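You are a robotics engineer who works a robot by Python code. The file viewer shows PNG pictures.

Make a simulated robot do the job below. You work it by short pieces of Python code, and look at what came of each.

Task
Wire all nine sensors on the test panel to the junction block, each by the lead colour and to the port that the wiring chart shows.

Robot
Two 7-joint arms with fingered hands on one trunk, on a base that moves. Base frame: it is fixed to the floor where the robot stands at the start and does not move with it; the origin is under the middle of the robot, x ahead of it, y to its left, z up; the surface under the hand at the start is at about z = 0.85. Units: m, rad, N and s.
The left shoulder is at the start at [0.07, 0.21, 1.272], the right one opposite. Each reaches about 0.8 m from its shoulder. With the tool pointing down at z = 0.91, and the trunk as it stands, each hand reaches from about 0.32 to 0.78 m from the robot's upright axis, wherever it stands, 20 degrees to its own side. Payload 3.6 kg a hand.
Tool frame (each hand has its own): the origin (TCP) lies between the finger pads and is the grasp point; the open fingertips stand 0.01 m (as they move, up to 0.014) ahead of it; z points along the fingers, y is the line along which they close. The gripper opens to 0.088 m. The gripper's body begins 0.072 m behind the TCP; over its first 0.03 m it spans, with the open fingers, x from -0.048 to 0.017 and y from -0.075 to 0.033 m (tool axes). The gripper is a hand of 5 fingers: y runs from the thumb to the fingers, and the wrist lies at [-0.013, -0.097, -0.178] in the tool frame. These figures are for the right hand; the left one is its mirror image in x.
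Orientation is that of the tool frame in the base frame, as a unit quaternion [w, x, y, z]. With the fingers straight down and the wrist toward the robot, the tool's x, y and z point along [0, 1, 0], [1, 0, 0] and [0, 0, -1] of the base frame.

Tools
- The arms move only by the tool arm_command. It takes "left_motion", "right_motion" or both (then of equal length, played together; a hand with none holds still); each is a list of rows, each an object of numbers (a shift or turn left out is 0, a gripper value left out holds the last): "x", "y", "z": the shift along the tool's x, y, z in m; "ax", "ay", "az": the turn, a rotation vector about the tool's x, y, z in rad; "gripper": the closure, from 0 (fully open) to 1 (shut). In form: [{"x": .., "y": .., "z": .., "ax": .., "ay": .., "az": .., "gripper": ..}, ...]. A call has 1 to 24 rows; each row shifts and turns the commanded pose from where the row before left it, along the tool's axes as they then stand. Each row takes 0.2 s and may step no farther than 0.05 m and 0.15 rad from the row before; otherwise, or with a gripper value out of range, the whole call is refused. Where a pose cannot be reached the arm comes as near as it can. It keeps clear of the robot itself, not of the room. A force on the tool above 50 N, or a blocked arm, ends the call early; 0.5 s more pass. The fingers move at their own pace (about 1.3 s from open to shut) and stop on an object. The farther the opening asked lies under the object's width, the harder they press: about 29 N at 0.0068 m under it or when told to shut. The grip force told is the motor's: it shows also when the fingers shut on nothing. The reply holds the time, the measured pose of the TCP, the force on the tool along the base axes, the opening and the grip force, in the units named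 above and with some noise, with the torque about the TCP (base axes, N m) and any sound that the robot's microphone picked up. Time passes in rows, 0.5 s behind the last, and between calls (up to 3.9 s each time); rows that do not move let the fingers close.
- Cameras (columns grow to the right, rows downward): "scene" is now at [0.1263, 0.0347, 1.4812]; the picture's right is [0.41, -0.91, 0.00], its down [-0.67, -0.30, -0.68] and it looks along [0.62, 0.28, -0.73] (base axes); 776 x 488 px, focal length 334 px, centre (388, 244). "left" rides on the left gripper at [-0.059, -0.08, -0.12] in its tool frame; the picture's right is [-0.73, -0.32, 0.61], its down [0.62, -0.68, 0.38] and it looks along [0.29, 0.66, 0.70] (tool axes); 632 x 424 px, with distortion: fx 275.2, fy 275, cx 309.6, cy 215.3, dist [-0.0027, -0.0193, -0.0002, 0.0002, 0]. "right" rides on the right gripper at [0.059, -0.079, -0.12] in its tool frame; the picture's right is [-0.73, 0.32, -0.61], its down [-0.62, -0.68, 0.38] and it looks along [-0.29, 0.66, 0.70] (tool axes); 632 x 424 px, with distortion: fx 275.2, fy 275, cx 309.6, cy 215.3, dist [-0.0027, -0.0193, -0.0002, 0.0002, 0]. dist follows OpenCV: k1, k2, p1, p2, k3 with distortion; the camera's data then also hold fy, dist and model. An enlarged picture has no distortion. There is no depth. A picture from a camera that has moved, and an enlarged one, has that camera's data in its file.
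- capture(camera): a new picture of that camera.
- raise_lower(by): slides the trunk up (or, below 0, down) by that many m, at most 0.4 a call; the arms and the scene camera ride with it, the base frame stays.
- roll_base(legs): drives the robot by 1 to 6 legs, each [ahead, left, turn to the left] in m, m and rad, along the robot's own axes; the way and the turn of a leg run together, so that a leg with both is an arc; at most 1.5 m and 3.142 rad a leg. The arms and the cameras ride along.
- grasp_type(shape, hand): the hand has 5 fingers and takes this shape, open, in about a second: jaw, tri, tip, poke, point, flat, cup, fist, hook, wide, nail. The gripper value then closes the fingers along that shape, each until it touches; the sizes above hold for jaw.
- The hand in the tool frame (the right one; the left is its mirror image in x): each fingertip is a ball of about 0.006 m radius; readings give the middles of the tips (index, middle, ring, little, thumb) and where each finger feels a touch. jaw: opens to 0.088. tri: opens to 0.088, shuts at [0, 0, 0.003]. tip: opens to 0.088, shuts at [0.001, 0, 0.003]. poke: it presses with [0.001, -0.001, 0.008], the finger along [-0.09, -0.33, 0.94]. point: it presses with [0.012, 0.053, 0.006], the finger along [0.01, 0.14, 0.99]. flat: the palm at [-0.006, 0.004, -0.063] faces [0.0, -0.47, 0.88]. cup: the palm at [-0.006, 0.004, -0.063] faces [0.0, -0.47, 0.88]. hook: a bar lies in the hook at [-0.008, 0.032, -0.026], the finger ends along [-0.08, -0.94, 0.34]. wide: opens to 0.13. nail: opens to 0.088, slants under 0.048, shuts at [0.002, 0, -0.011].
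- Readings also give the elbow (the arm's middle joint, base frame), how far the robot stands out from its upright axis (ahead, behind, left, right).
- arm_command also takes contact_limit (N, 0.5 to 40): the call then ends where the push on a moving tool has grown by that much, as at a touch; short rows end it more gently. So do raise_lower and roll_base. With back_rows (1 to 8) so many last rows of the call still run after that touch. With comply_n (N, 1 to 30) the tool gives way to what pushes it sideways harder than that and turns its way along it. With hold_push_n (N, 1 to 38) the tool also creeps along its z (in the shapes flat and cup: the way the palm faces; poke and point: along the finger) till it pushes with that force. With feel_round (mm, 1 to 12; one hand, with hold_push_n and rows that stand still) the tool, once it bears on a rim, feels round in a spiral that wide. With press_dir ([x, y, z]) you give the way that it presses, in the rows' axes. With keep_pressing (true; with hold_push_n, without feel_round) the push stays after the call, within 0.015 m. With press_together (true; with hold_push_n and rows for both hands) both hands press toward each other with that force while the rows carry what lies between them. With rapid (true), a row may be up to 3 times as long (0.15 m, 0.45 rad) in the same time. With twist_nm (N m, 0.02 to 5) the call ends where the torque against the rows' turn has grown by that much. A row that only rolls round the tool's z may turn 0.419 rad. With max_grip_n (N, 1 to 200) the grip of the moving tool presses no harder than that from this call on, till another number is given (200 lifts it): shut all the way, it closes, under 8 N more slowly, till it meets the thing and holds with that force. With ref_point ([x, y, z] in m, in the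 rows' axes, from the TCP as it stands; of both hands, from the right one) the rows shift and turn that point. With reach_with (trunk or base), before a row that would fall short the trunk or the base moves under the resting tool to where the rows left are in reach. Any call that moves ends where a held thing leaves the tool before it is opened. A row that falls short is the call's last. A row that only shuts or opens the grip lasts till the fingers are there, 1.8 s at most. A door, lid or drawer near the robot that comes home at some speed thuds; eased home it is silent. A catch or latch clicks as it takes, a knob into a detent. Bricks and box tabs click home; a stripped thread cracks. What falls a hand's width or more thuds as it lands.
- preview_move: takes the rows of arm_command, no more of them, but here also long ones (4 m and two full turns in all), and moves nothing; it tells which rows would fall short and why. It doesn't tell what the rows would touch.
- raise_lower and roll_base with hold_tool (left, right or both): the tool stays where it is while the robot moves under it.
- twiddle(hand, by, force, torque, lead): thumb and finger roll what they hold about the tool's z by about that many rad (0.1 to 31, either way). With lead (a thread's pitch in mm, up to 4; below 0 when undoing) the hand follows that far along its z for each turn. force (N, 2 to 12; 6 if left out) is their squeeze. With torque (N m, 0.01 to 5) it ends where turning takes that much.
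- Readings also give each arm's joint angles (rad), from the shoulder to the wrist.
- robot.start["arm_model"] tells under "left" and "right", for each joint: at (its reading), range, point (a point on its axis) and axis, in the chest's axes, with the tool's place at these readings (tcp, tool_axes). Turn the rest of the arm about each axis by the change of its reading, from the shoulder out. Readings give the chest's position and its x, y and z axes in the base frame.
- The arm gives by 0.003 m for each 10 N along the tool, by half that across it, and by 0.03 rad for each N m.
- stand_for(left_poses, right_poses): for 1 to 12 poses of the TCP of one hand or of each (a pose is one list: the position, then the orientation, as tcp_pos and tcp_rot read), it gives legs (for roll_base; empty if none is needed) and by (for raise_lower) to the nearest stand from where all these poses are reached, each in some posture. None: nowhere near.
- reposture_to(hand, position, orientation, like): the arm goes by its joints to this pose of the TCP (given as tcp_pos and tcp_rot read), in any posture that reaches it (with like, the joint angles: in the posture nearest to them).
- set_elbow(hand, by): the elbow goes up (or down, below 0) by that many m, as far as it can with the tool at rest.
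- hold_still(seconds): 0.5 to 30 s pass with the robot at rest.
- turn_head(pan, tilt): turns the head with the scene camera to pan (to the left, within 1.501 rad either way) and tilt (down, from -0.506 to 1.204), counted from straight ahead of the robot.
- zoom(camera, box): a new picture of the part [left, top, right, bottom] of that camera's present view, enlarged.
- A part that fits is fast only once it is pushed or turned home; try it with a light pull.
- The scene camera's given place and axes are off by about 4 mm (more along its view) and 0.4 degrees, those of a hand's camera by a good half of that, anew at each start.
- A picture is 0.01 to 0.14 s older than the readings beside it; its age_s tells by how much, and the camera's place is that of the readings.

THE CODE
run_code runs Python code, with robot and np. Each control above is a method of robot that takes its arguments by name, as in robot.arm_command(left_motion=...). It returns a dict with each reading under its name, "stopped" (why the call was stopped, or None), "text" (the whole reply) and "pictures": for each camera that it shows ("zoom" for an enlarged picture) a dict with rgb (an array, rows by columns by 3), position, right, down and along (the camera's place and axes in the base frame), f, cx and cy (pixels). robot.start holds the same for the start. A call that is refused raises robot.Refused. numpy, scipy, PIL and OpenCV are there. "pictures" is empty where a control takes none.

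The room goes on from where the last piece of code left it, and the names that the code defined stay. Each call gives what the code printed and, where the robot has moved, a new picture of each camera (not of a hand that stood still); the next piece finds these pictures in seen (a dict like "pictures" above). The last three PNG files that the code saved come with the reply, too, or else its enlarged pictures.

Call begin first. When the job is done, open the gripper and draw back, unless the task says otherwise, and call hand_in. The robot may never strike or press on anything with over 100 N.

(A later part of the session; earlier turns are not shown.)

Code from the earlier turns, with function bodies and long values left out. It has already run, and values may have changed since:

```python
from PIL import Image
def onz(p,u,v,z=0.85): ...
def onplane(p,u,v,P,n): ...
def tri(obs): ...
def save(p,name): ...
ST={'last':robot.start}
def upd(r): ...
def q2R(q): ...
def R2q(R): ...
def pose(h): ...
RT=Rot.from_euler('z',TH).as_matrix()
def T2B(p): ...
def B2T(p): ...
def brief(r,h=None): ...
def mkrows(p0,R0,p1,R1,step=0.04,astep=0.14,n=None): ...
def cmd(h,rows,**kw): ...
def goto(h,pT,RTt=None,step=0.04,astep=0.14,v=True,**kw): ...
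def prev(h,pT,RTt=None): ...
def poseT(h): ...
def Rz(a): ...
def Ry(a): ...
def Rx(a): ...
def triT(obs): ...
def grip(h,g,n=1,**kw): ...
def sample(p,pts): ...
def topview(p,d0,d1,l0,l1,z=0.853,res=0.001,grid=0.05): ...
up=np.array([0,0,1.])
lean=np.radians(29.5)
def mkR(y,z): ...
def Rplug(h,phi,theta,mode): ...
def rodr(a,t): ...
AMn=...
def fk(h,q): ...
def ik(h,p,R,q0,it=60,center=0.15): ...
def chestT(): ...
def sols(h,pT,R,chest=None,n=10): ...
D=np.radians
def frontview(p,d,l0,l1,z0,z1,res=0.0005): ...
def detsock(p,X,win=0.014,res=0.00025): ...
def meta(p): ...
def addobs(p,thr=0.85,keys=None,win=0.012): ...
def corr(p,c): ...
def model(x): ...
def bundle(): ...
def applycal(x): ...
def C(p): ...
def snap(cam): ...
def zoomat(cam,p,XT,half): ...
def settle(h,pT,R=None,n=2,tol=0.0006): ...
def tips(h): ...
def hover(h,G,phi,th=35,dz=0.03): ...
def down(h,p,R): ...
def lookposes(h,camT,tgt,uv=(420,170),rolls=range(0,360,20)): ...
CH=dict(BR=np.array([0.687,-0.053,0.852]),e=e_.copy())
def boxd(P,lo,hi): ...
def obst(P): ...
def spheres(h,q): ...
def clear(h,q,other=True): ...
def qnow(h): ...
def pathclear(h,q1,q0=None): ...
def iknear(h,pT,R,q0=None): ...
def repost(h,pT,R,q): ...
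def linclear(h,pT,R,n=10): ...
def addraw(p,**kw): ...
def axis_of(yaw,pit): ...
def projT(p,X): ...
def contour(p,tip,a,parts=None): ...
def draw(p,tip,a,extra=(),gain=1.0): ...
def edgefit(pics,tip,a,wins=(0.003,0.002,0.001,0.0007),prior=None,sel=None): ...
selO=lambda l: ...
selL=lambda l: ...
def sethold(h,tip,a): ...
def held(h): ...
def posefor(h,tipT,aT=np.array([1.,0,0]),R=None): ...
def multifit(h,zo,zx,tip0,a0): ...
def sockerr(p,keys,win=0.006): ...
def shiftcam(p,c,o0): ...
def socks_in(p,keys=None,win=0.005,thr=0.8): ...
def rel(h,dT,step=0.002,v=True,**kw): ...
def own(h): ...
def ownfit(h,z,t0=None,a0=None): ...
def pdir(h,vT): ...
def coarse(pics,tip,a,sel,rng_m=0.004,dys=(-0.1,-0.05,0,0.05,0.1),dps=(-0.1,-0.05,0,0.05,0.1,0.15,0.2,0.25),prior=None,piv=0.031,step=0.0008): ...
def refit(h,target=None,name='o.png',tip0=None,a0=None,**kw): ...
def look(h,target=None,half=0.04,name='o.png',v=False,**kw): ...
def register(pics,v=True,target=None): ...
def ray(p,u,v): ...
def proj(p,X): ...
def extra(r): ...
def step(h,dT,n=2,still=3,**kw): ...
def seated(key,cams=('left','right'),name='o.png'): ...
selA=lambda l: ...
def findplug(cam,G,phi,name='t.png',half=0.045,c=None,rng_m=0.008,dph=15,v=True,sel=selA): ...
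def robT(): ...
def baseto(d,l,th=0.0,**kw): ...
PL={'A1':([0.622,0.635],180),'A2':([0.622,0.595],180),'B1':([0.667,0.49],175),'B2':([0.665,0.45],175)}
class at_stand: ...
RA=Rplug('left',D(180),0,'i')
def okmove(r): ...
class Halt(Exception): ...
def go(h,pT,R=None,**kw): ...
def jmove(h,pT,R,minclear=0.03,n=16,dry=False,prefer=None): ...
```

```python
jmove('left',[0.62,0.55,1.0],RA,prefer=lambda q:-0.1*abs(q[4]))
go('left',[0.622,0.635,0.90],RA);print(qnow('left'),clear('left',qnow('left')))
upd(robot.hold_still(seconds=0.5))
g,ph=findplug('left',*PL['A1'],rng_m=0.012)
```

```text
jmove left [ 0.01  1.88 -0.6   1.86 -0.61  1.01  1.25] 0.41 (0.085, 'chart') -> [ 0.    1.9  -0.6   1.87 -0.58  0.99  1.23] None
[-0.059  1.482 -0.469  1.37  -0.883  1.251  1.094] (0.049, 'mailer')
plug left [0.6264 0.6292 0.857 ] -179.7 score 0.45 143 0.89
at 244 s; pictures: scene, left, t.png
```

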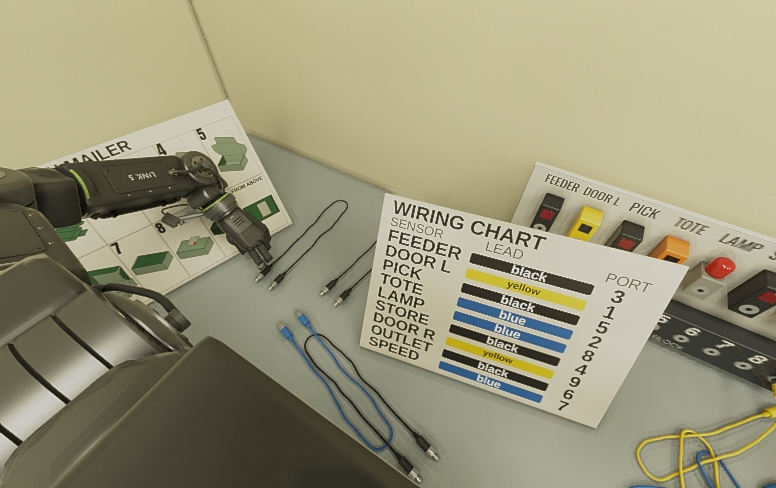

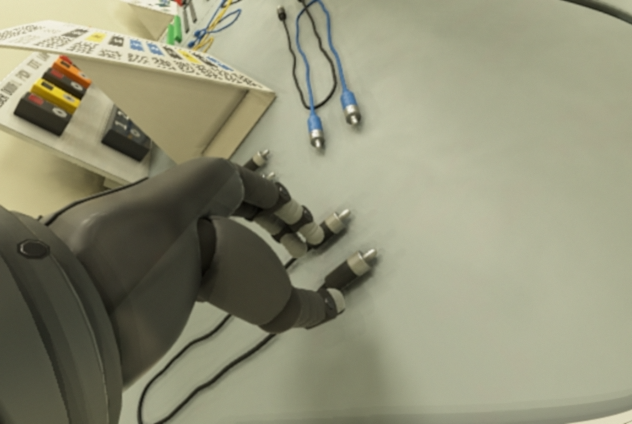

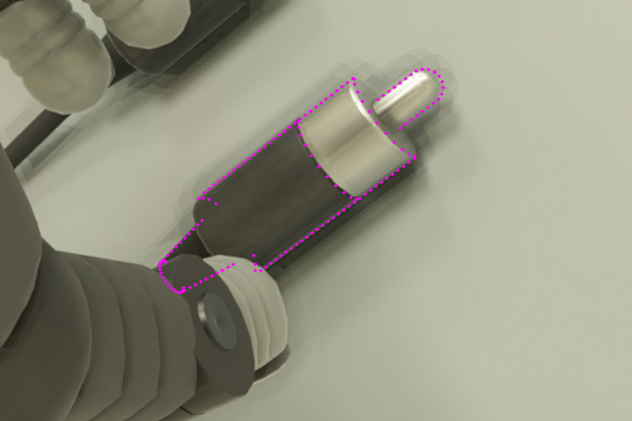

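```python
def touchdown(h,xy,R,z1=0.872,lim=2):
    r=goto(h,[xy[0],xy[1],z1],R,step=0.008,contact_limit=4,v=False)
    if r['stopped']: brief(r,h);raise Halt('early contact')
    r=goto(h,[xy[0],xy[1],0.856],R,step=0.002,contact_limit=lim,v=False)
    return poseT(h)[0]
def tripick(h,g,ph,mode,force=10,lift=0.04,s=0.026):
    R=Rplug(h,D(ph),0,mode);xy=np.array(g)+axis_of(D(ph),0)[:2]*(0.030-s)
    go(h,[xy[0],xy[1],0.885],R);p=touchdown(h,xy,R)
    r=grip(h,1.0,3,max_grip_n=force)
    go(h,[xy[0],xy[1],p[2]+lift],R,step=0.01);r=ST['last']
    print('tripick z',p[2].round(4),'w',r[h+'_width'],'g',r[h+'_gripper_force'],[t is not None for t in r.get(h+'_touch',[])])
    if r[h+'_width']<0.004: raise Halt('nothing held')
    ST[h+'_z0']=p[2]
def putdown(h,xy,R=None,lift=0.05,op=0.66):
    R=poseT(h)[1] if R is None else R
    go(h,[xy[0],xy[1],0.885],R,step=0.025)
    goto(h,[xy[0],xy[1],0.857],R,step=0.003,contact_limit=2,v=False);p=poseT(h)[0]
    grip(h,op,3);go(h,p+[0,0,lift],R,step=0.015);print('put at',p.round(3))
tripick('left',g,ph,'i')
go('left',[0.37,0.675,0.90],RA,step=0.02);print(qnow('left'),clear('left',qnow('left')))
putdown('left',[0.36,0.675],RA)
go('left',[0.626,0.592,0.905],RA);upd(robot.hold_still(seconds=0.5))
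g,ph=findplug('left',[0.626,0.589],180,rng_m=0.012)
```

```text
tripick z 0.8638 w 0.0054 g 10.3 [True, True, False, False, True]
[-0.042  1.918 -1.515  1.592  0.01   0.972  0.017] (0.076, 'table')
put at [0.358 0.675 0.865]
plug left [0.6312 0.6001 0.857 ] -164.6 score 0.12 52 0.67
at 263 s; pictures: scene, left, t.png
```

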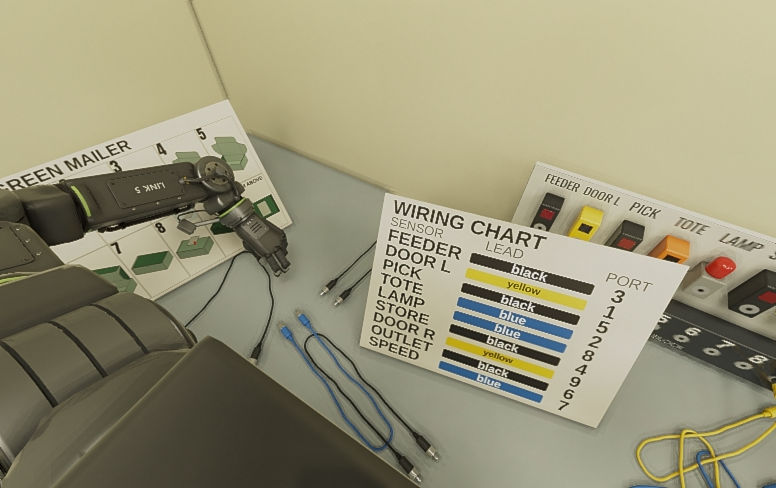

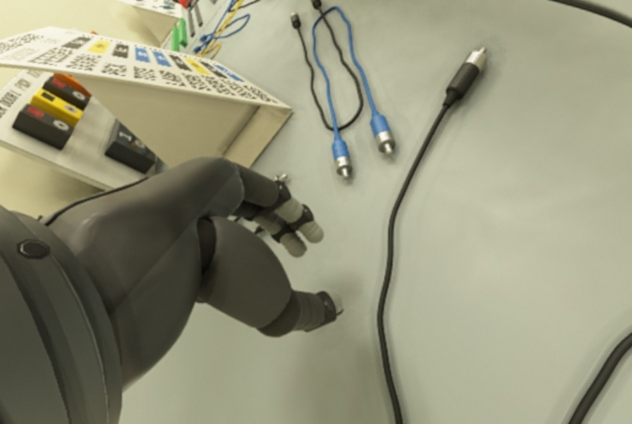

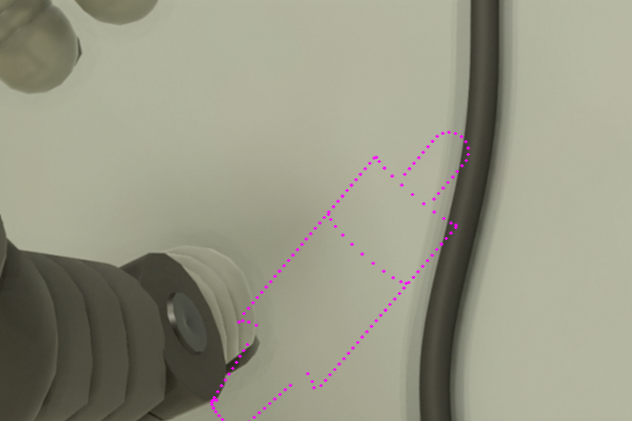

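```python
go('left',[0.60,0.55,1.0],RA);upd(robot.hold_still(seconds=0.5))
c=snap('left');s=snap('scene')
Image.fromarray(np.hstack([topview(c,0.25,1.0,0.1,0.85,res=0.00125,grid=0.1),topview(s,0.25,1.0,0.1,0.85,res=0.00125,grid=0.1)])).save('t.png')
```

```text
at 264 s; pictures: scene, left, t.png
```

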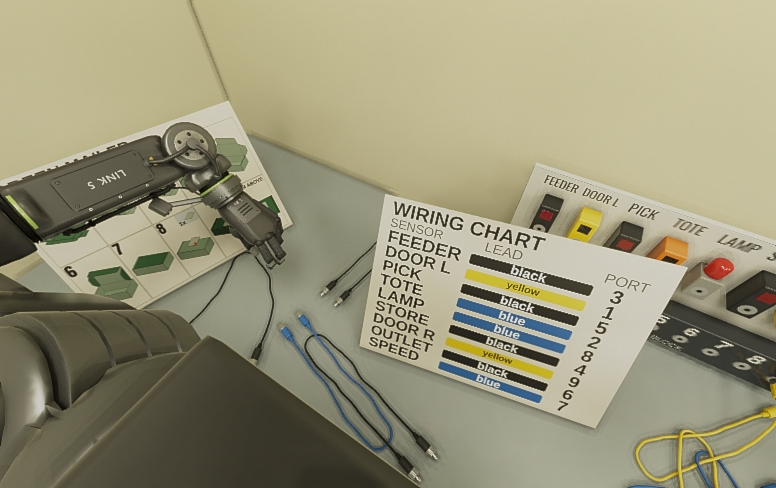

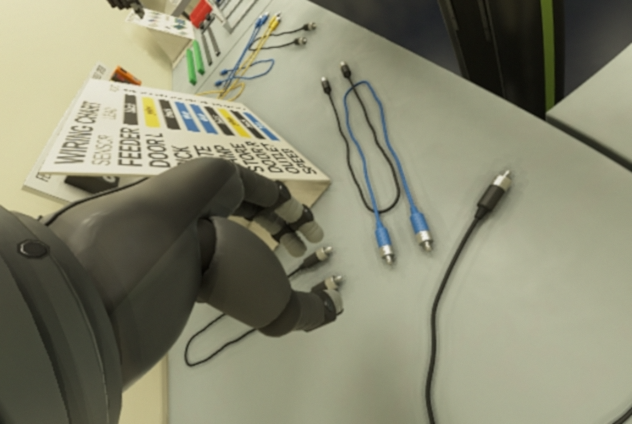

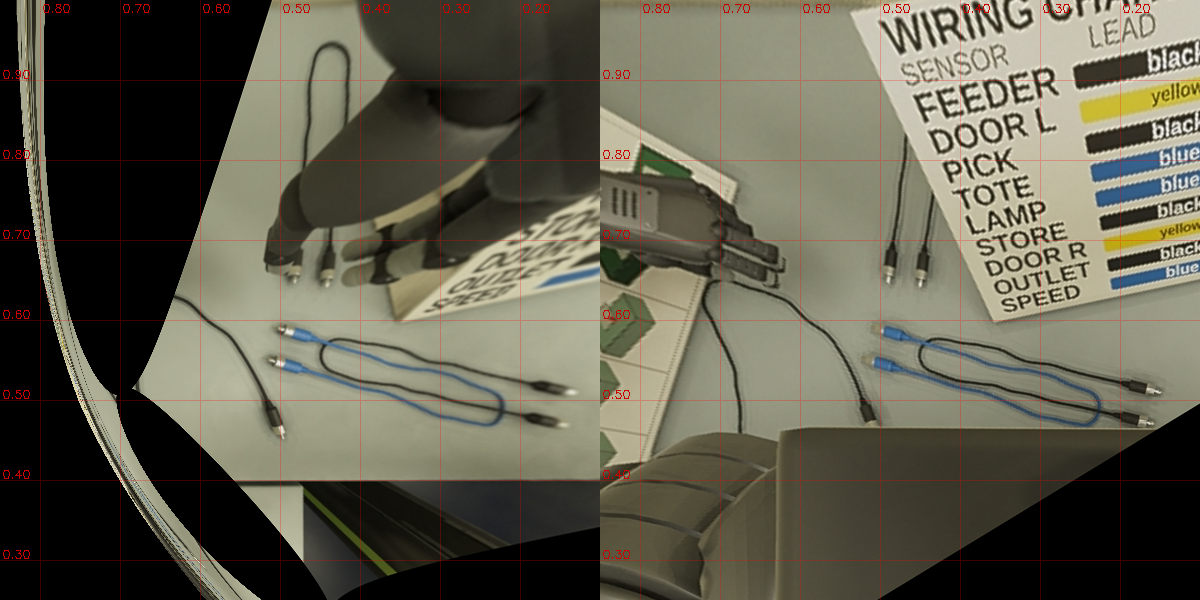

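```python
go('left',[0.667,0.492,0.905],RA);upd(robot.hold_still(seconds=0.5))
g,ph=findplug('left',[0.672,0.485],176,rng_m=0.012)
if ST['fscore']<0.3: raise Halt('weak fit')
tripick('left',g,ph,'i',lift=0.06)
go('left',[0.60,0.56,0.98],RA,step=0.02)
go('left',[0.38,0.585,0.95],RA,step=0.02)
upd(robot.hold_still(seconds=0.5))
```

```text
plug left [0.6724 0.4853 0.857 ] 173.0 score 0.51 140 0.82
tripick z 0.8777 w 0.0 g 10.3 [True, True, False, False, True]
Traceback (most recent call last):
  File "code64", line 5, in <module>
    tripick('left',g,ph,'i',lift=0.06)
    ~~~~~~~^^^^^^^^^^^^^^^^^^^^^^^^^^^
  File "code62", line 13, in tripick
    if r[h+'_width']<0.004: raise Halt('nothing held')
                            ^^^^^^^^^^^^^^^^^^^^^^^^^^
Halt: nothing held
at 274 s; pictures: scene, left, t.png
```

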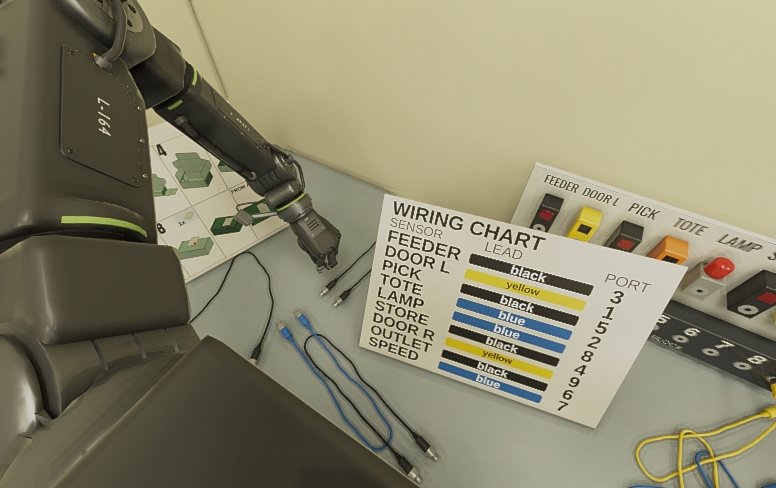

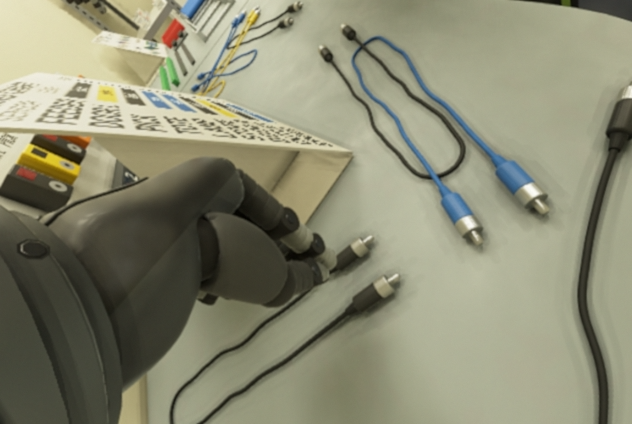

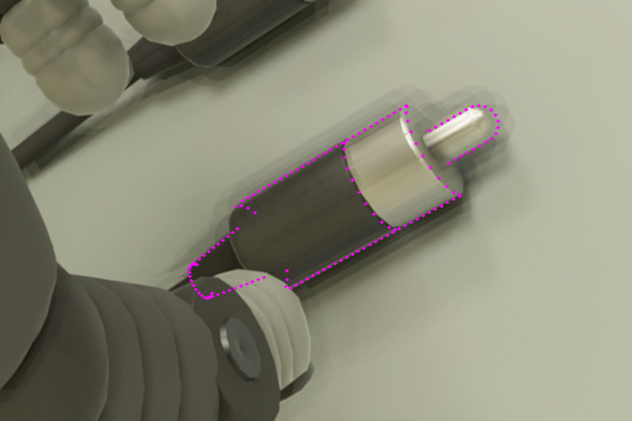

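```python
def touchdown(h,xy,R,z1=0.868,fmin=0.9,v=False):
    for i in range(3):
        r=goto(h,[xy[0],xy[1],z1],R,step=0.006,contact_limit=5,v=False)
        if v: print('  td',poseT(h)[0],r['stopped'],extra(r))
        if r['stopped']: brief(r,h);raise Halt('early contact')
        if np.linalg.norm(poseT(h)[0]-[xy[0],xy[1],z1])<0.002: break
    for i in range(14):
        p=poseT(h)[0];dz=0.002 if p[2]>0.8635 else 0.001
        r,F=step(h,[0,0,-dz],n=1,still=3,contact_limit=5)
        t=r.get(h+'_touch')
        if v: print('  td',poseT(h)[0],F.round(1),t)
        if F[2]>fmin: break
    p=poseT(h)[0]
    if p[2]>0.8645: print('!! high touchdown',p,t);raise Halt('high touchdown')
    return p
print(qnow('left'))
grip('left',0.66,3)
xy=np.array(g)+axis_of(D(ph),0)[:2]*0.004;R=Rplug('left',D(ph),0,'i')
go('left',[xy[0],xy[1],0.885],R);print(poseT('left')[0],qnow('left'))
p=touchdown('left',xy,R,v=True)
r=grip('left',1.0,3,max_grip_n=10);go('left',p+[0,0,0.05],R,step=0.01);brief(ST['last'],'left')
```

```text
[-0.915  2.318 -0.115  1.775  0.112  0.75   0.668]
[0.6684 0.4854 0.8849] [-1.134  2.283  0.016  1.677  0.124  0.693  0.618]
  td [0.6687 0.4863 0.8793] None {'left hand out of reach, approached as far as the arm can': 'row 2 (row 2: joint 1 at its end (1 is at the shoulder); short by 0.004 m and 0.0 rad)'}
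  td [0.6684 0.4867 0.8792] None {'left hand out of reach, approached as far as the arm can': 'row 1 (row 1: joint 1 at its end (1 is at the shoulder); short by 0.006 m and 0.0 rad)'}
  td [0.6684 0.4866 0.8791] None {'left hand out of reach, approached as far as the arm can': 'row 1 (row 1: joint 1 at its end (1 is at the shoulder); short by 0.005 m and 0.0 rad)'}
  td [0.6687 0.4863 0.8773] [ 0.2  0.  -0.3] None
  td [0.67   0.4868 0.8776] [ 0.1  0.1 -0.1] None
  td [0.6686 0.489  0.8767] [-0.1 -0.2 -0.1] None
  td [0.6697 0.4889 0.8772] [-0.1 -0.2  0.4] None
  td [0.6691 0.4902 0.8748] [ 0.1 -0.2 -0.4] None
  td [0.6698 0.4913 0.876 ] [-0.2  0.1  0. ] None
  td [0.673 0.491 0.874] [0.1 0.2 0.1] None
  td [0.6725 0.4931 0.8744] [-0.1 -0.4 -0.1] None
  td [0.6726 0.4932 0.8736] [0.1 0.2 0.4] None
  td [0.6749 0.4936 0.8735] [0.2 0.1 0.2] None
  td [0.6763 0.4951 0.8711] [-0.1 -0.1  0. ] None
  td [0.6762 0.4951 0.8711] [-0.1 -0.2 -0.3] None
  td [0.6759 0.4957 0.8724] [ 0.1 -0.2 -0.2] None
  td [0.6768 0.4972 0.8718] [ 0.1 -0.2  0.2] None
!! high touchdown [0.6768 0.4972 0.8718] None
Traceback (most recent call last):
  File "code65", line 21, in <module>
    p=touchdown('left',xy,R,v=True)
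  File "code65", line 15, in touchdown
    if p[2]>0.8645: print('!! high touchdown',p,t);raise Halt('high touchdown')
                                                   ^^^^^^^^^^^^^^^^^^^^^^^^^^^^
Halt: high touchdown
at 292 s; pictures: scene, left
```

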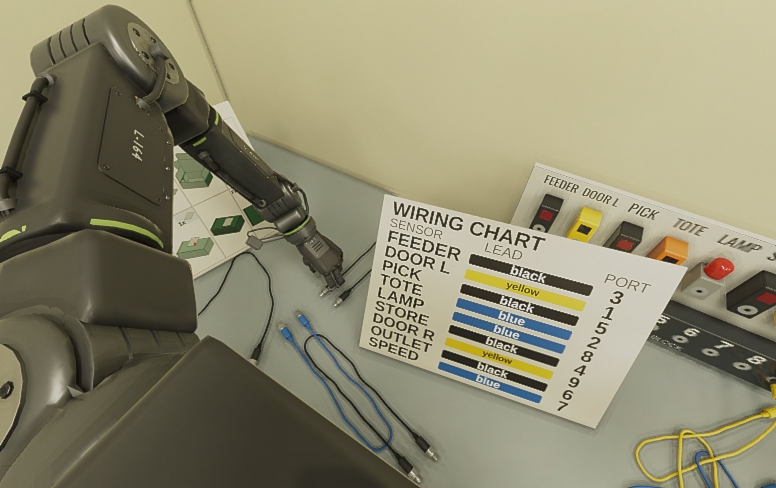

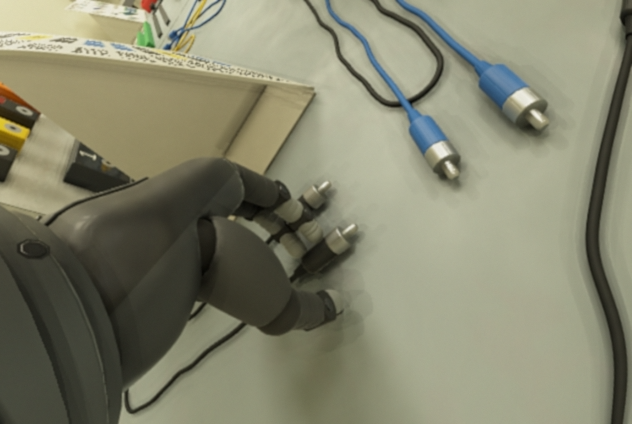

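```python
def margin(h,q=None):
    q=qnow(h) if q is None else q;lo,hi=AMn[h]['rng'].T;return float(np.minimum(q-lo,hi-q).min())
def short(r): return any('out of reach' in k for k in r)
def touchdown(h,xy,R,z1=0.868,fmin=0.9,v=False):
    for i in range(2):
        r=goto(h,[xy[0],xy[1],z1],R,step=0.006,contact_limit=5,v=False)
        if r['stopped'] or short(r): brief(r,h);raise Halt('touchdown stopped')
        if np.linalg.norm(poseT(h)[0]-[xy[0],xy[1],z1])<0.002: break
    for i in range(14):
        p=poseT(h)[0];dz=0.002 if p[2]>0.8635 else 0.001
        r,F=step(h,[0,0,-dz],n=1,still=3,contact_limit=5)
        t=r.get(h+'_touch')
        if v: print('  td',poseT(h)[0],F.round(1),t)
        if short(r): brief(r,h);raise Halt('touchdown short')
        if F[2]>fmin: break
    p=poseT(h)[0]
    if p[2]>0.8645: print('!! high touchdown',p,t);raise Halt('high touchdown')
    return p
go('left',[0.66,0.51,0.97],R)
nat=lambda q:-0.1*abs(q[4])-0.5*max(0,q[1]-1.3)-0.5*max(0,0.4-q[0])
jmove('left',[0.66,0.51,0.97],R,prefer=nat,dry=True)
jmove('left',[0.66,0.51,0.97],R,prefer=nat)
go('left',[0.667,0.49,0.905],R);upd(robot.hold_still(seconds=0.5));print(qnow('left'))
g,ph=findplug('left',[0.672,0.485],174,rng_m=0.008)
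if ST['fscore']<0.3: raise Halt('weak fit')
tripick('left',g,ph,'i',lift=0.06)
go('left',[0.60,0.56,0.98],RA,step=0.02)
go('left',[0.38,0.585,0.95],RA,step=0.02)
upd(robot.hold_still(seconds=0.5));print(qnow('left'))
```

```text
[-0.68  1.97  0.    1.79 -0.51  0.92  1.16] 0.47 (0.073, 'chart') -0.79
   [ 1.    1.5  -1.35  1.79 -1.    1.2   1.5 ] 0.21 (0.079, 'chart') -0.07
   [ 0.75  1.5  -1.09  1.79  2.13 -1.21 -1.63] 0.2 (0.063, 'mailer') -0.23
   [ 2.02  0.18  2.44  1.79  1.07  1.27 -0.04] 0.12 (0.034, 'chart') -0.42
   [-0.69  2.03 -0.05  1.79 -0.41  0.89  1.08] 0.46 (0.075, 'chart') -0.51
jmove left [ 0.81  1.5  -1.15  1.79 -1.01  1.21  1.51] 0.2 (0.079, 'chart') -> [ 0.61  1.5  -0.94  1.8  -1.03  1.22  1.52] None
[ 0.552  1.365 -0.993  1.724 -1.121  1.124  1.503]
plug left [0.6727 0.4851 0.857 ] 173.1 score 0.45 127 0.83
tripick z 0.8623 w 0.006 g 9.9 [True, True, False, False, True]
[ 0.602  2.194 -1.778  2.077 -0.567  0.841  0.572]
at 312 s; pictures: scene, left, t.png
```

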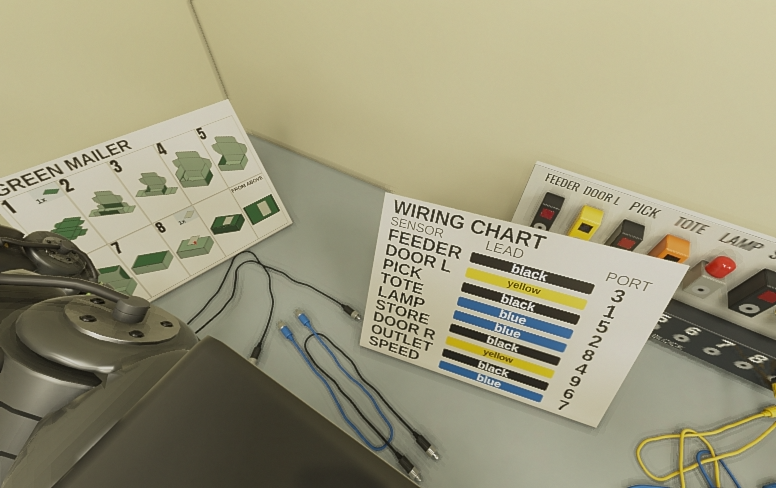

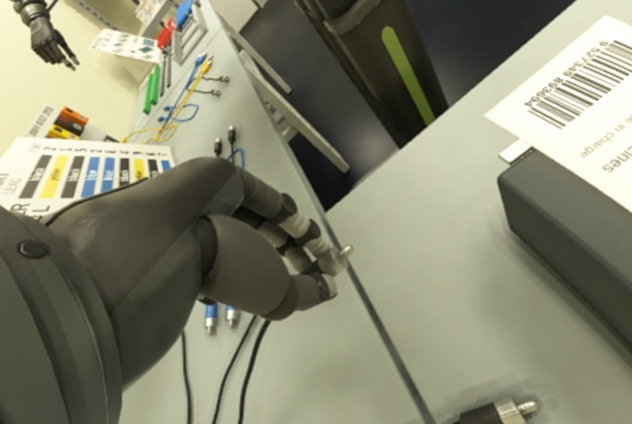

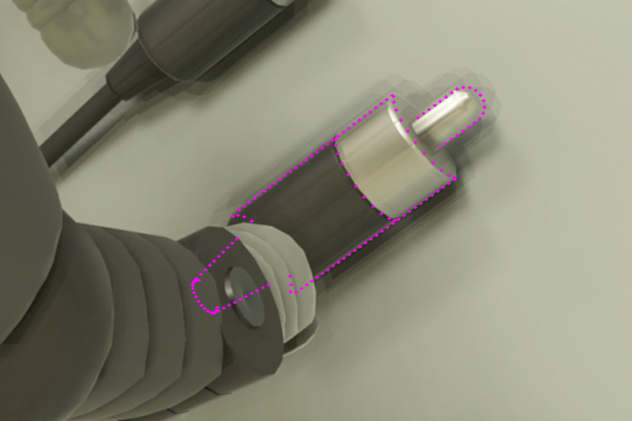

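```python
putdown('left',[0.36,0.59],RA)
go('left',[0.40,0.56,1.05],RA)
upd(robot.turn_head(pan=0.45,tilt=0.85));s=snap('scene')
Image.fromarray(topview(s,0.35,1.0,-0.15,0.85,res=0.001,grid=0.1)).save('t.png')
print(qnow('left'),qnow('right'))
```

```text
put at [0.36  0.59  0.861]
[ 0.518  2.468 -1.508  2.255 -0.473  1.016  0.668] [ 2.063  1.641 -2.012  1.827 -0.983  1.22   1.557]
at 322 s; pictures: scene, left, t.png
```

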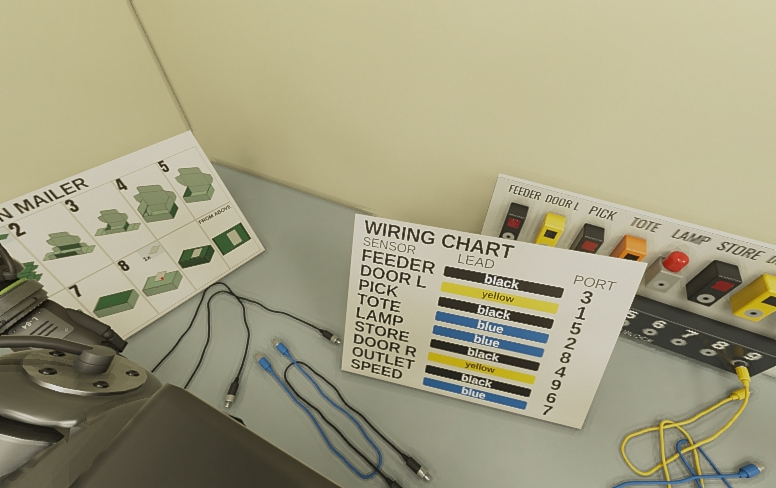

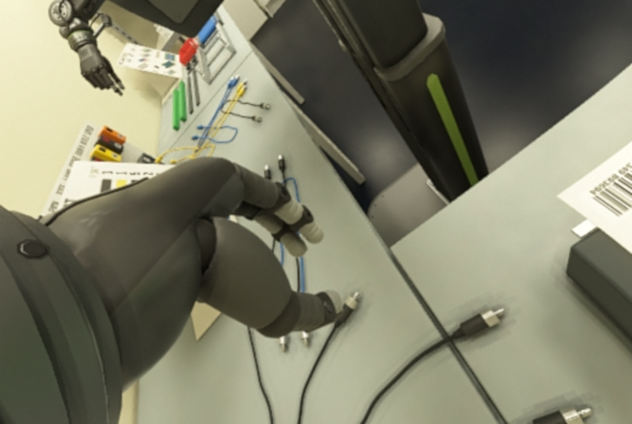

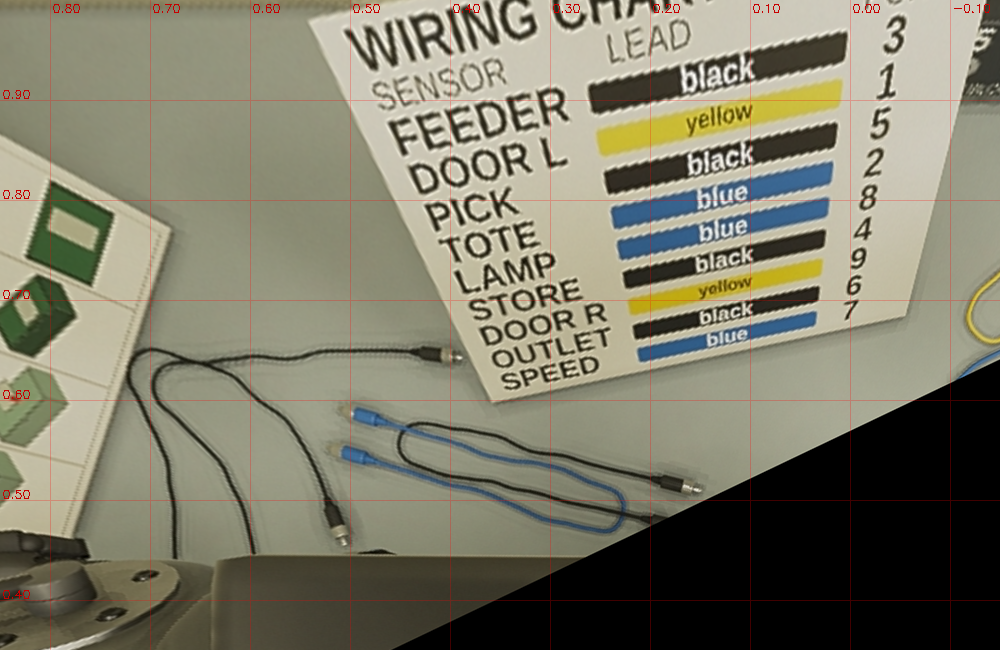

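```python
r=upd(robot.grasp_type(shape='jaw',hand='right'));grip('right',0.45,2)
BR1=np.array([0.684,-0.055,0.852]);e1=np.array([0.684-0.597,-0.055-0.357,0]);e1/=np.linalg.norm(e1)
CH.update(BR=BR1,e=e1)
def chartgrasp(BR,e,inset=0.022):
    n=np.array([-e[1],e[0],0]);s=np.sin(lean)*n+np.cos(lean)*up;y=np.cos(lean)*n-np.sin(lean)*up
    return BR+0.15*s-inset*e+0.0015*y,mkR(y,-e)
pg1,Rg1=chartgrasp(BR1,e1);print(pg1,np.degrees(np.arctan2(e1[0],-e1[1])))
e2=np.array([0,-1.,0])
pg2,Rg2=chartgrasp(np.array([0.678,-0.05,0.852]),e2);pg3,_=chartgrasp(np.array([0.678,0.235,0.852]),e2);pg4,_=chartgrasp(np.array([0.765,0.235,0.852]),e2)
jmove('right',pg1+0.08*e1,Rg1,prefer=nat,dry=True)
for p_ in (pg2,pg3,pg4): print([(q.round(1),round(float(m),2),el.round(2)) for q,m,el in sols('right',p_,Rg2)[:3]])
```

```text
[ 0.753  -0.0179  0.9818] 11.923697039365285
   [ 0.16  0.82 -0.22  1.46 -1.03  1.13 -2.66] 0.29 (0.054, 'sens') -0.15
   [ 0.16  0.82 -0.22  1.46  2.11 -1.13  0.49] 0.28 (-0.033, 'sens') -10.2
   [ 1.3   1.15 -2.05  1.46  0.23  0.83  2.84] 0.16 (0.069, 'block') 0.07
   [ 1.47  1.1  -2.3   1.46 -2.74 -0.86 -0.41] 0.12 (-0.007, 'sens') -10.26
   [ 1.31  1.15 -2.05  1.46  0.23  0.83  2.84] 0.16 (0.069, 'block') 0.07
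[(array([-0.1,  0.7, -0.1,  1.8, -1.4,  0.8, -2.3]), 0.61, array([ 0.38, -0.26,  1.03])), (array([-0.1,  0.7, -0.1,  1.8,  1.8, -0.8,  0.8]), 0.6, array([ 0.38, -0.26,  1.03])), (array([ 1.3,  1.2, -2.1,  1.8, -2.4, -0.4, -0.8]), 0.46, array([ 0.49, -0.34,  1.21]))]
[(array([ 0.2,  0.2, -0.7,  1.8,  0.7, -0.6,  1.6]), 0.62, array([ 0.45, -0.12,  0.97])), (array([ 1.3,  0.4, -2. ,  1.8, -0.7, -0.6, -2.3]), 0.53, array([ 0.64, -0.17,  1.16])), (array([ 0.2,  0.2, -0.7,  1.8, -2.4,  0.6, -1.6]), 0.43, array([ 0.44, -0.1 ,  0.97]))]
[(array([ 0.6,  0.3, -0.9,  1.5, -2.2,  0.4, -1.5]), 0.68, array([ 0.54, -0.13,  1.02])), (array([ 1.2,  0.4, -1.9,  1.5, -0.9, -0.3, -2.1]), 0.66, array([ 0.64, -0.15,  1.16])), (array([ 0.5,  0.2, -0.8,  1.5,  1. , -0.5,  1.5]), 0.61, array([ 0.53, -0.11,  1.01]))]
at 324 s; pictures: scene, right
```

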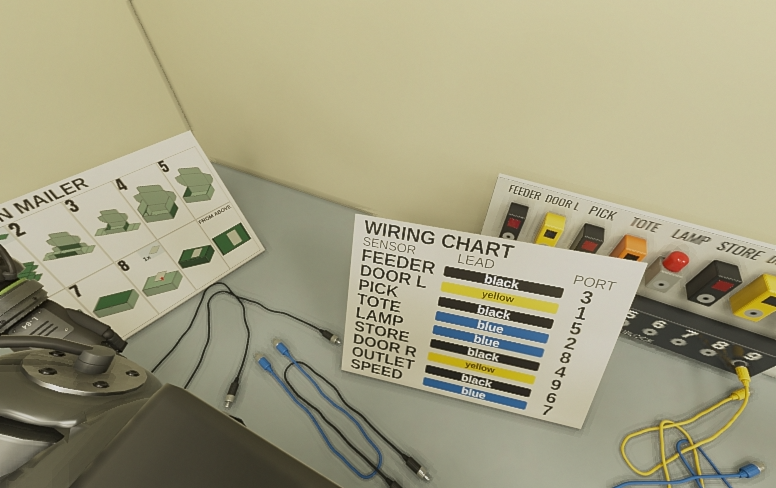

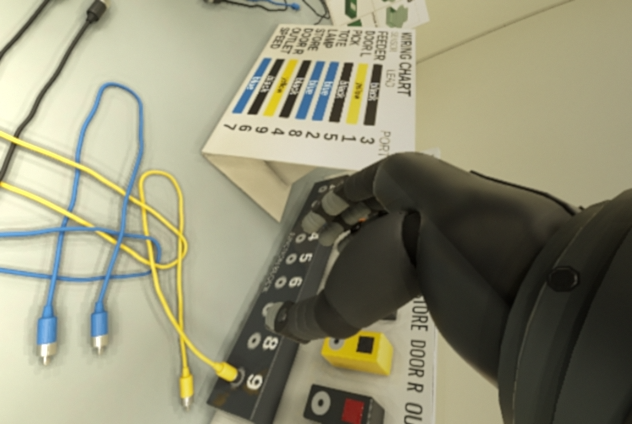

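```python
go('right',[0.68,-0.2,1.10],None)
pm=np.array([0.70,-0.13,1.03])
q,e,m,_=iknear('right',pm,Rg1,np.array([0.6,0.9,-0.9,1.6,2.3,-0.9,0.5]));print(q,e,m,pathclear('right',q))
if pathclear('right',q)[0]<0.03: raise Halt('path')
repost('right',pm,Rg1,q)
go('right',pg1+0.06*e1,Rg1);print(qnow('right'),clear('right',qnow('right')))
upd(robot.turn_head(pan=0.1,tilt=0.85))
```

```text
[-0.2209  0.9602  0.1178  1.7421  2.2109 -1.1399  0.5386] 1.8981477943117967e-16 0.27379775648159366 (0.003, 'sens')
Traceback (most recent call last):
  File "code69", line 5, in <module>
    if pathclear('right',q)[0]<0.03: raise Halt('path')
                                     ^^^^^^^^^^^^^^^^^^
Halt: path
at 325 s; pictures: scene, right
```

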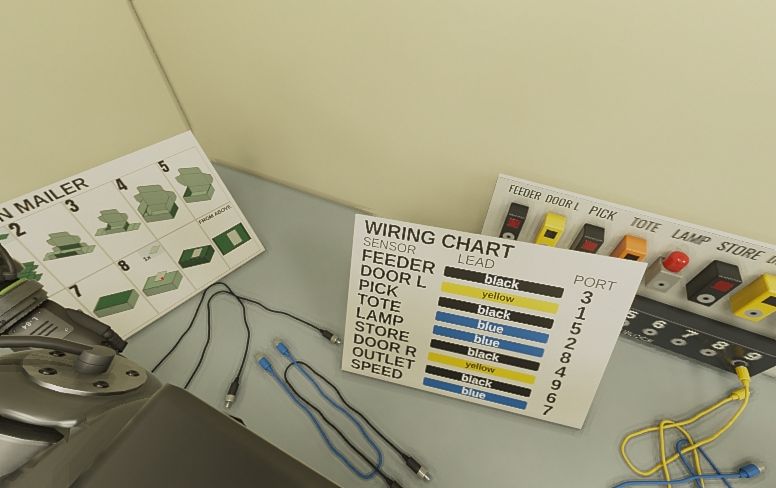

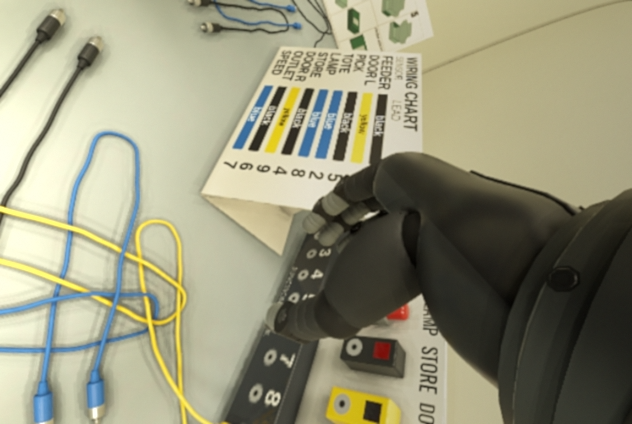

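```python
def ikq(h,pT,R,q0):
    c,Rc=chestT();return ik(h,Rc.T@(np.array(pT)-c),Rc.T@R,np.array(q0,float),center=0.0)
baseto(0.12,0.145)
pm=np.array([0.56,-0.13,1.03])
q,e,m,pt=ikq('right',pm,Rg1,[0.7,1.0,-1.0,1.6,2.5,-0.9,0.3]);print(q,e,m,pathclear('right',q),pt[3])
if pathclear('right',q)[0]<0.04: raise Halt('path')
repost('right',pm,Rg1,q)
baseto(0.27,0.12)
go('right',pg1+0.06*e1,Rg1);print(qnow('right'),clear('right',qnow('right')))
upd(robot.turn_head(pan=0.1,tilt=0.85))
```

```text
base [ 0.1193  0.1446 -0.005 ] None {}
[ 0.424   1.3221 -0.8554  1.5975  2.8032 -0.9097  0.1477] 1.2794199259623507e-16 0.05916892703872323 (0.11, 'table') [ 0.1248 -0.5035 -0.0805]
t=331.4 stop=None
 right T=[ 0.5602 -0.1286  1.0303] F=[0.4 0.4 0.2] w=0.049 g=0.1 q=[0.407, 1.335, -0.845, 1.613, 2.812, -0.906, 0.14]
base [ 0.2654  0.1216 -0.004 ] None {}
[ 0.461  0.963 -0.77   1.449  2.435 -0.857  0.347] (0.068, 'chart')
at 336 s; pictures: scene, right, left
```

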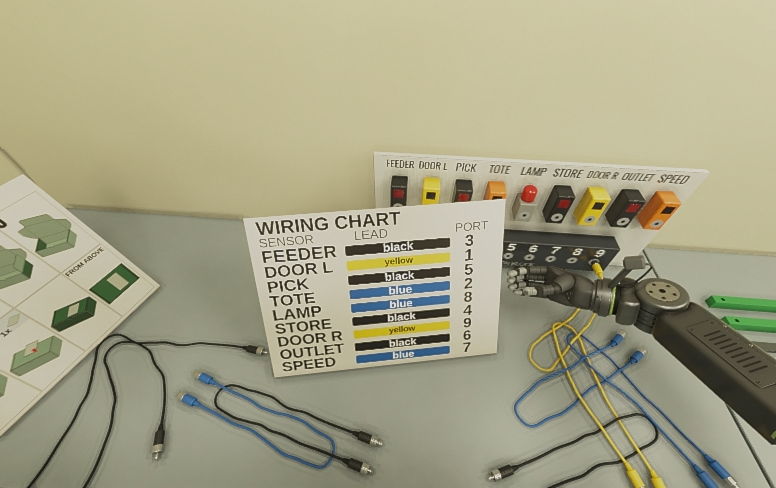

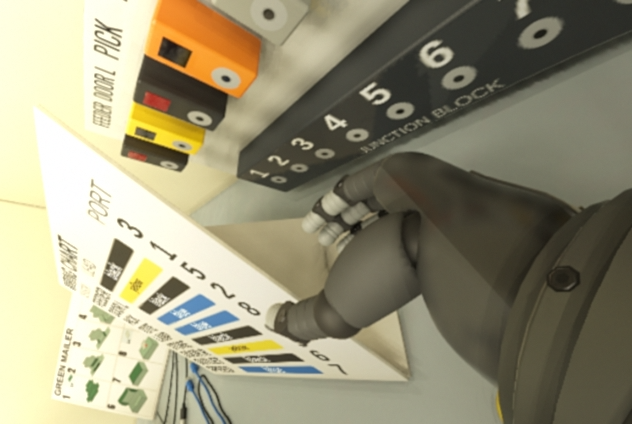

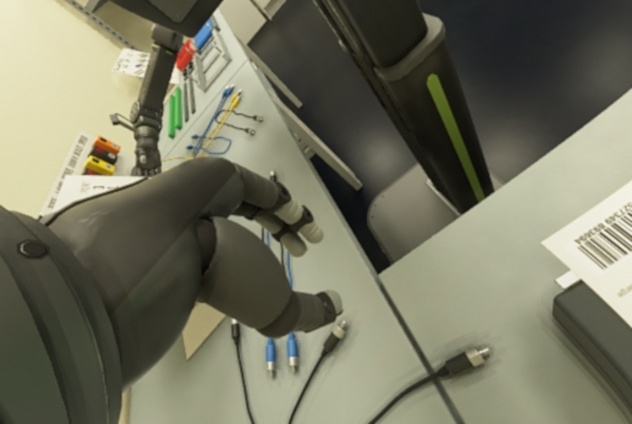

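```python
pg1,Rg1=chartgrasp(BR1,e1,0.026)
go('right',pg1,Rg1,step=0.012,contact_limit=5)
r=grip('right',1.0,3,max_grip_n=22);brief(r,'right')
pg2,Rg2=chartgrasp(np.array([0.678,-0.05,0.853]),e2,0.026)
go('right',pg2,Rg2,step=0.01,astep=0.02,contact_limit=8);brief(ST['last'],'right')
upd(robot.hold_still(seconds=0.5));s=snap('scene')
Image.fromarray(topview(s,0.5,1.0,-0.15,0.75,res=0.001,grid=0.05)).save('t.png')
```

```text
t=342.2 stop=None
 right T=[ 0.7515 -0.0148  0.9845] F=[0.  0.2 0. ] w=0.0001 g=22.2 q=[0.445, 0.934, -0.819, 1.618, 2.342, -0.679, 0.445]
  right_touch: [[0.0062, 0.0012, 0.0038], [-0.0076, 0.0002, 0.0029], [-0.023, -0.0002, -0.0011], [-0.036, 0.0002, -0.0096], [0.0005, -0.0032, 0.0021]]
  right joints allow a turn about the tool's z of: [1.396, -1.222]
t=344.8 stop=None
 right T=[ 0.7527 -0.0221  0.983 ] F=[0.  0.2 0. ] w=0.0001 g=22.5 q=[0.368, 1.021, -0.833, 1.768, 2.346, -0.386, 0.506]
  right hand out of reach, approached as far as the arm can: row 8 (row 8: joint 6 at its end (1 is at the shoulder); short by 0.017 m and 0.07 rad)
  right joints allow a turn about the tool's z of: [1.745, -1.571]
  left joints allow a turn about the tool's z of: [1.396, -0.524]
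  right_touch: [[0.0066, -0.0002, 0.0024], [-0.0094, -0.0008, 0.0021], [-0.0228, 0.0002, 0.0003], [-0.0356, 0.0007, -0.0099], [0.001, -0.0044, 0.0032]]
  stopped in row 11 (right hand): the force on the tool changed by as much as was asked; the commanded pose now lies on the row's line, as far along as the tool got
  stopped in row 8 (right hand): the force on the tool changed by as much as was asked; the commanded pose now lies on the row's line, as far along as the tool got
  stopped in row 1 (right hand): the held thing left the tool; the commanded pose is now the measured one
  stopped in row 9 (right hand): the force on the tool changed by as much as was asked; the commanded pose now lies on the row's line, as far along as the tool got
  heard: snap
  left hand out of reach, approached as far as the arm can: row 1 (row 1: joint 1 at its end (1 is at the shoulder); short by 0.004 m and 0.017 rad)
  left_touch: [[-0.0071, 0.0052, 0.0026], [0.0067, 0.0065, 0.003], None, None, [-0.0001, -0.0078, 0.003]]
  stopped in row 7 (left hand): the force on the tool changed by as much as was asked; the commanded pose now lies on the row's line, as far along as the tool got
  stopped in row 9 (left hand): the force on the tool changed by as much as was asked; the commanded pose now lies on the row's line, as far along as the tool got
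  stopped in row 10 (left hand): the force on the tool changed by as much as was asked; the commanded pose now lies on the row's line, as far along as the tool got
at 345 s; pictures: scene, right, t.png
```

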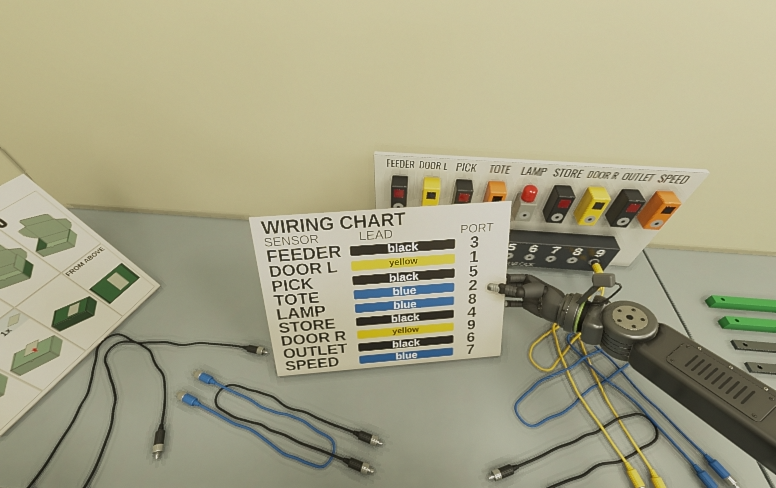

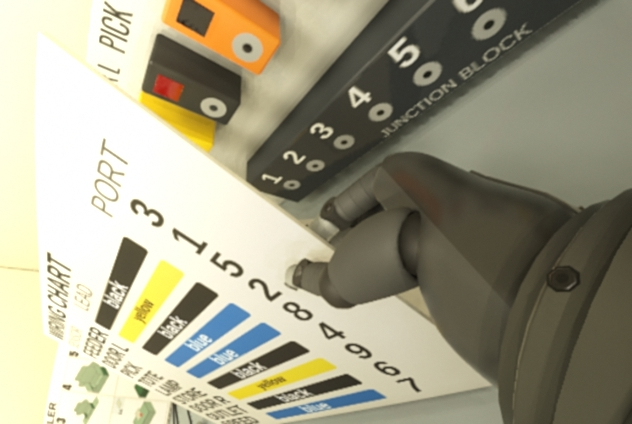

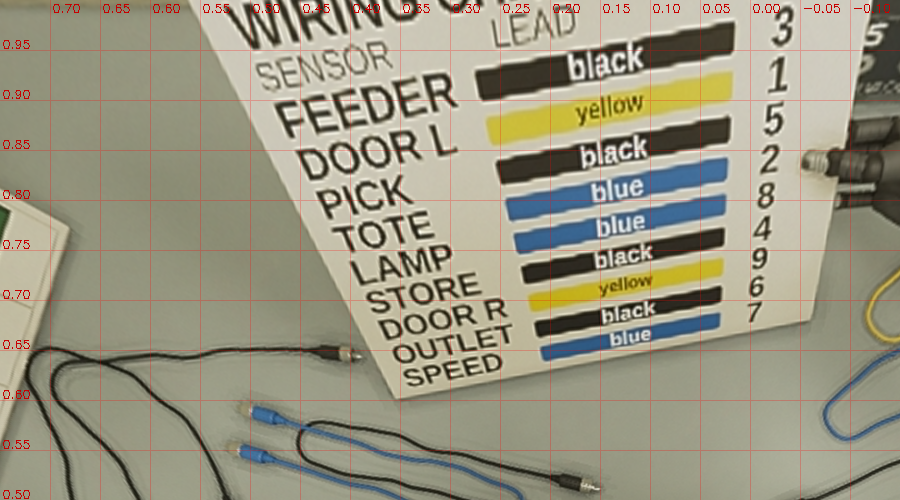

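```python
KEEP=set(robot.start.keys())-{'pictures','arm_model','text','stopped'}
def upd(r):
    if 'left_tcp_pos' in r or 'right_tcp_pos' in r:
        ST['last']={**{k:v for k,v in ST['last'].items() if k in KEEP},**{k:v for k,v in r.items() if k!='pictures'}}
        if 'heard' in r: ST.setdefault('heard',[]).append((r['time_s'],r['heard']))
    return r
BR2=np.array([0.68,-0.06,0.852]);e2_=np.array([0.68-0.60,-0.06-0.353,0]);e2_/=np.linalg.norm(e2_);CH.update(BR=BR2,e=e2_)
def cornergrasp(BR,e,tilt=40,al=0.385,ins=0.275):
    n=np.array([-e[1],e[0],0]);s=np.sin(lean)*n+np.cos(lean)*up;y=np.cos(lean)*n-np.sin(lean)*up
    z=-s*np.cos(D(tilt))+e*np.sin(D(tilt))
    return BR-al*e+ins*s+0.0015*y,mkR(y,z)
for tilt in (30,50):
    for BR,e in ((BR2,e2_),(np.array([0.678,-0.05,0.852]),e2),(np.array([0.678,0.235,0.852]),e2),(np.array([0.75,0.235,0.852]),e2)):
        p_,R_=cornergrasp(BR,e,tilt);CH.update(BR=np.array([0,-3,0.]))
        print(tilt,p_.round(3),[(q.round(1),round(float(m),2),el.round(2),clear('left',q,False)) for q,m,el in sols('left',p_,R_,n=10)[:2]])
CH.update(BR=BR2,e=e2_);print(qnow('left'))
```

```text
30 [0.741 0.344 1.091] [(array([-0.8,  2.1,  0.6,  1.9,  2.1, -0.7,  1. ]), 0.37, array([0.48, 0.58, 1.38]), (0.177, 'wall')), (array([ 1.6,  1.2, -1.6,  1.9,  1.7, -1.1,  1.2]), 0.28, array([0.47, 0.61, 1.27]), (0.177, 'wall'))]
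30 [0.815 0.335 1.091] [(array([ 1.6,  0.9, -1.7,  1.5, -1.3,  1.2, -2.4]), 0.25, array([0.54, 0.56, 1.28]), (0.098, 'wall')), (array([ 1.6,  0.9, -1.6,  1.5,  1.9, -1.2,  0.8]), 0.24, array([0.54, 0.56, 1.27]), (0.098, 'wall'))]
30 [0.815 0.62  1.091] []
30 [0.887 0.62  1.091] []
50 [0.741 0.344 1.091] [(array([ 1. ,  1.3, -1. ,  2. , -1.4,  0.9, -1.9]), 0.49, array([0.43, 0.63, 1.22]), (0.183, 'wall')), (array([ 0.9,  1.3, -0.9,  2. ,  1.7, -1. ,  1.2]), 0.46, array([0.43, 0.62, 1.21]), (0.183, 'wall'))]
50 [0.815 0.335 1.091] [(array([ 1.2,  1. , -1.2,  1.5,  1.9, -1.1,  0.8]), 0.34, array([0.51, 0.58, 1.22]), (0.103, 'wall')), (array([ 2.1, -0.1,  2.5,  1.5, -1.6, -1.3, -0.7]), 0.08, array([0.61, 0.31, 1.4 ]), (0.103, 'wall'))]
50 [0.815 0.62  1.091] []
50 [0.887 0.62  1.091] []
[ 0.52   2.468 -1.51   2.255 -0.473  1.014  0.67 ]
at 345 s; pictures: none, as the robot has not moved
```

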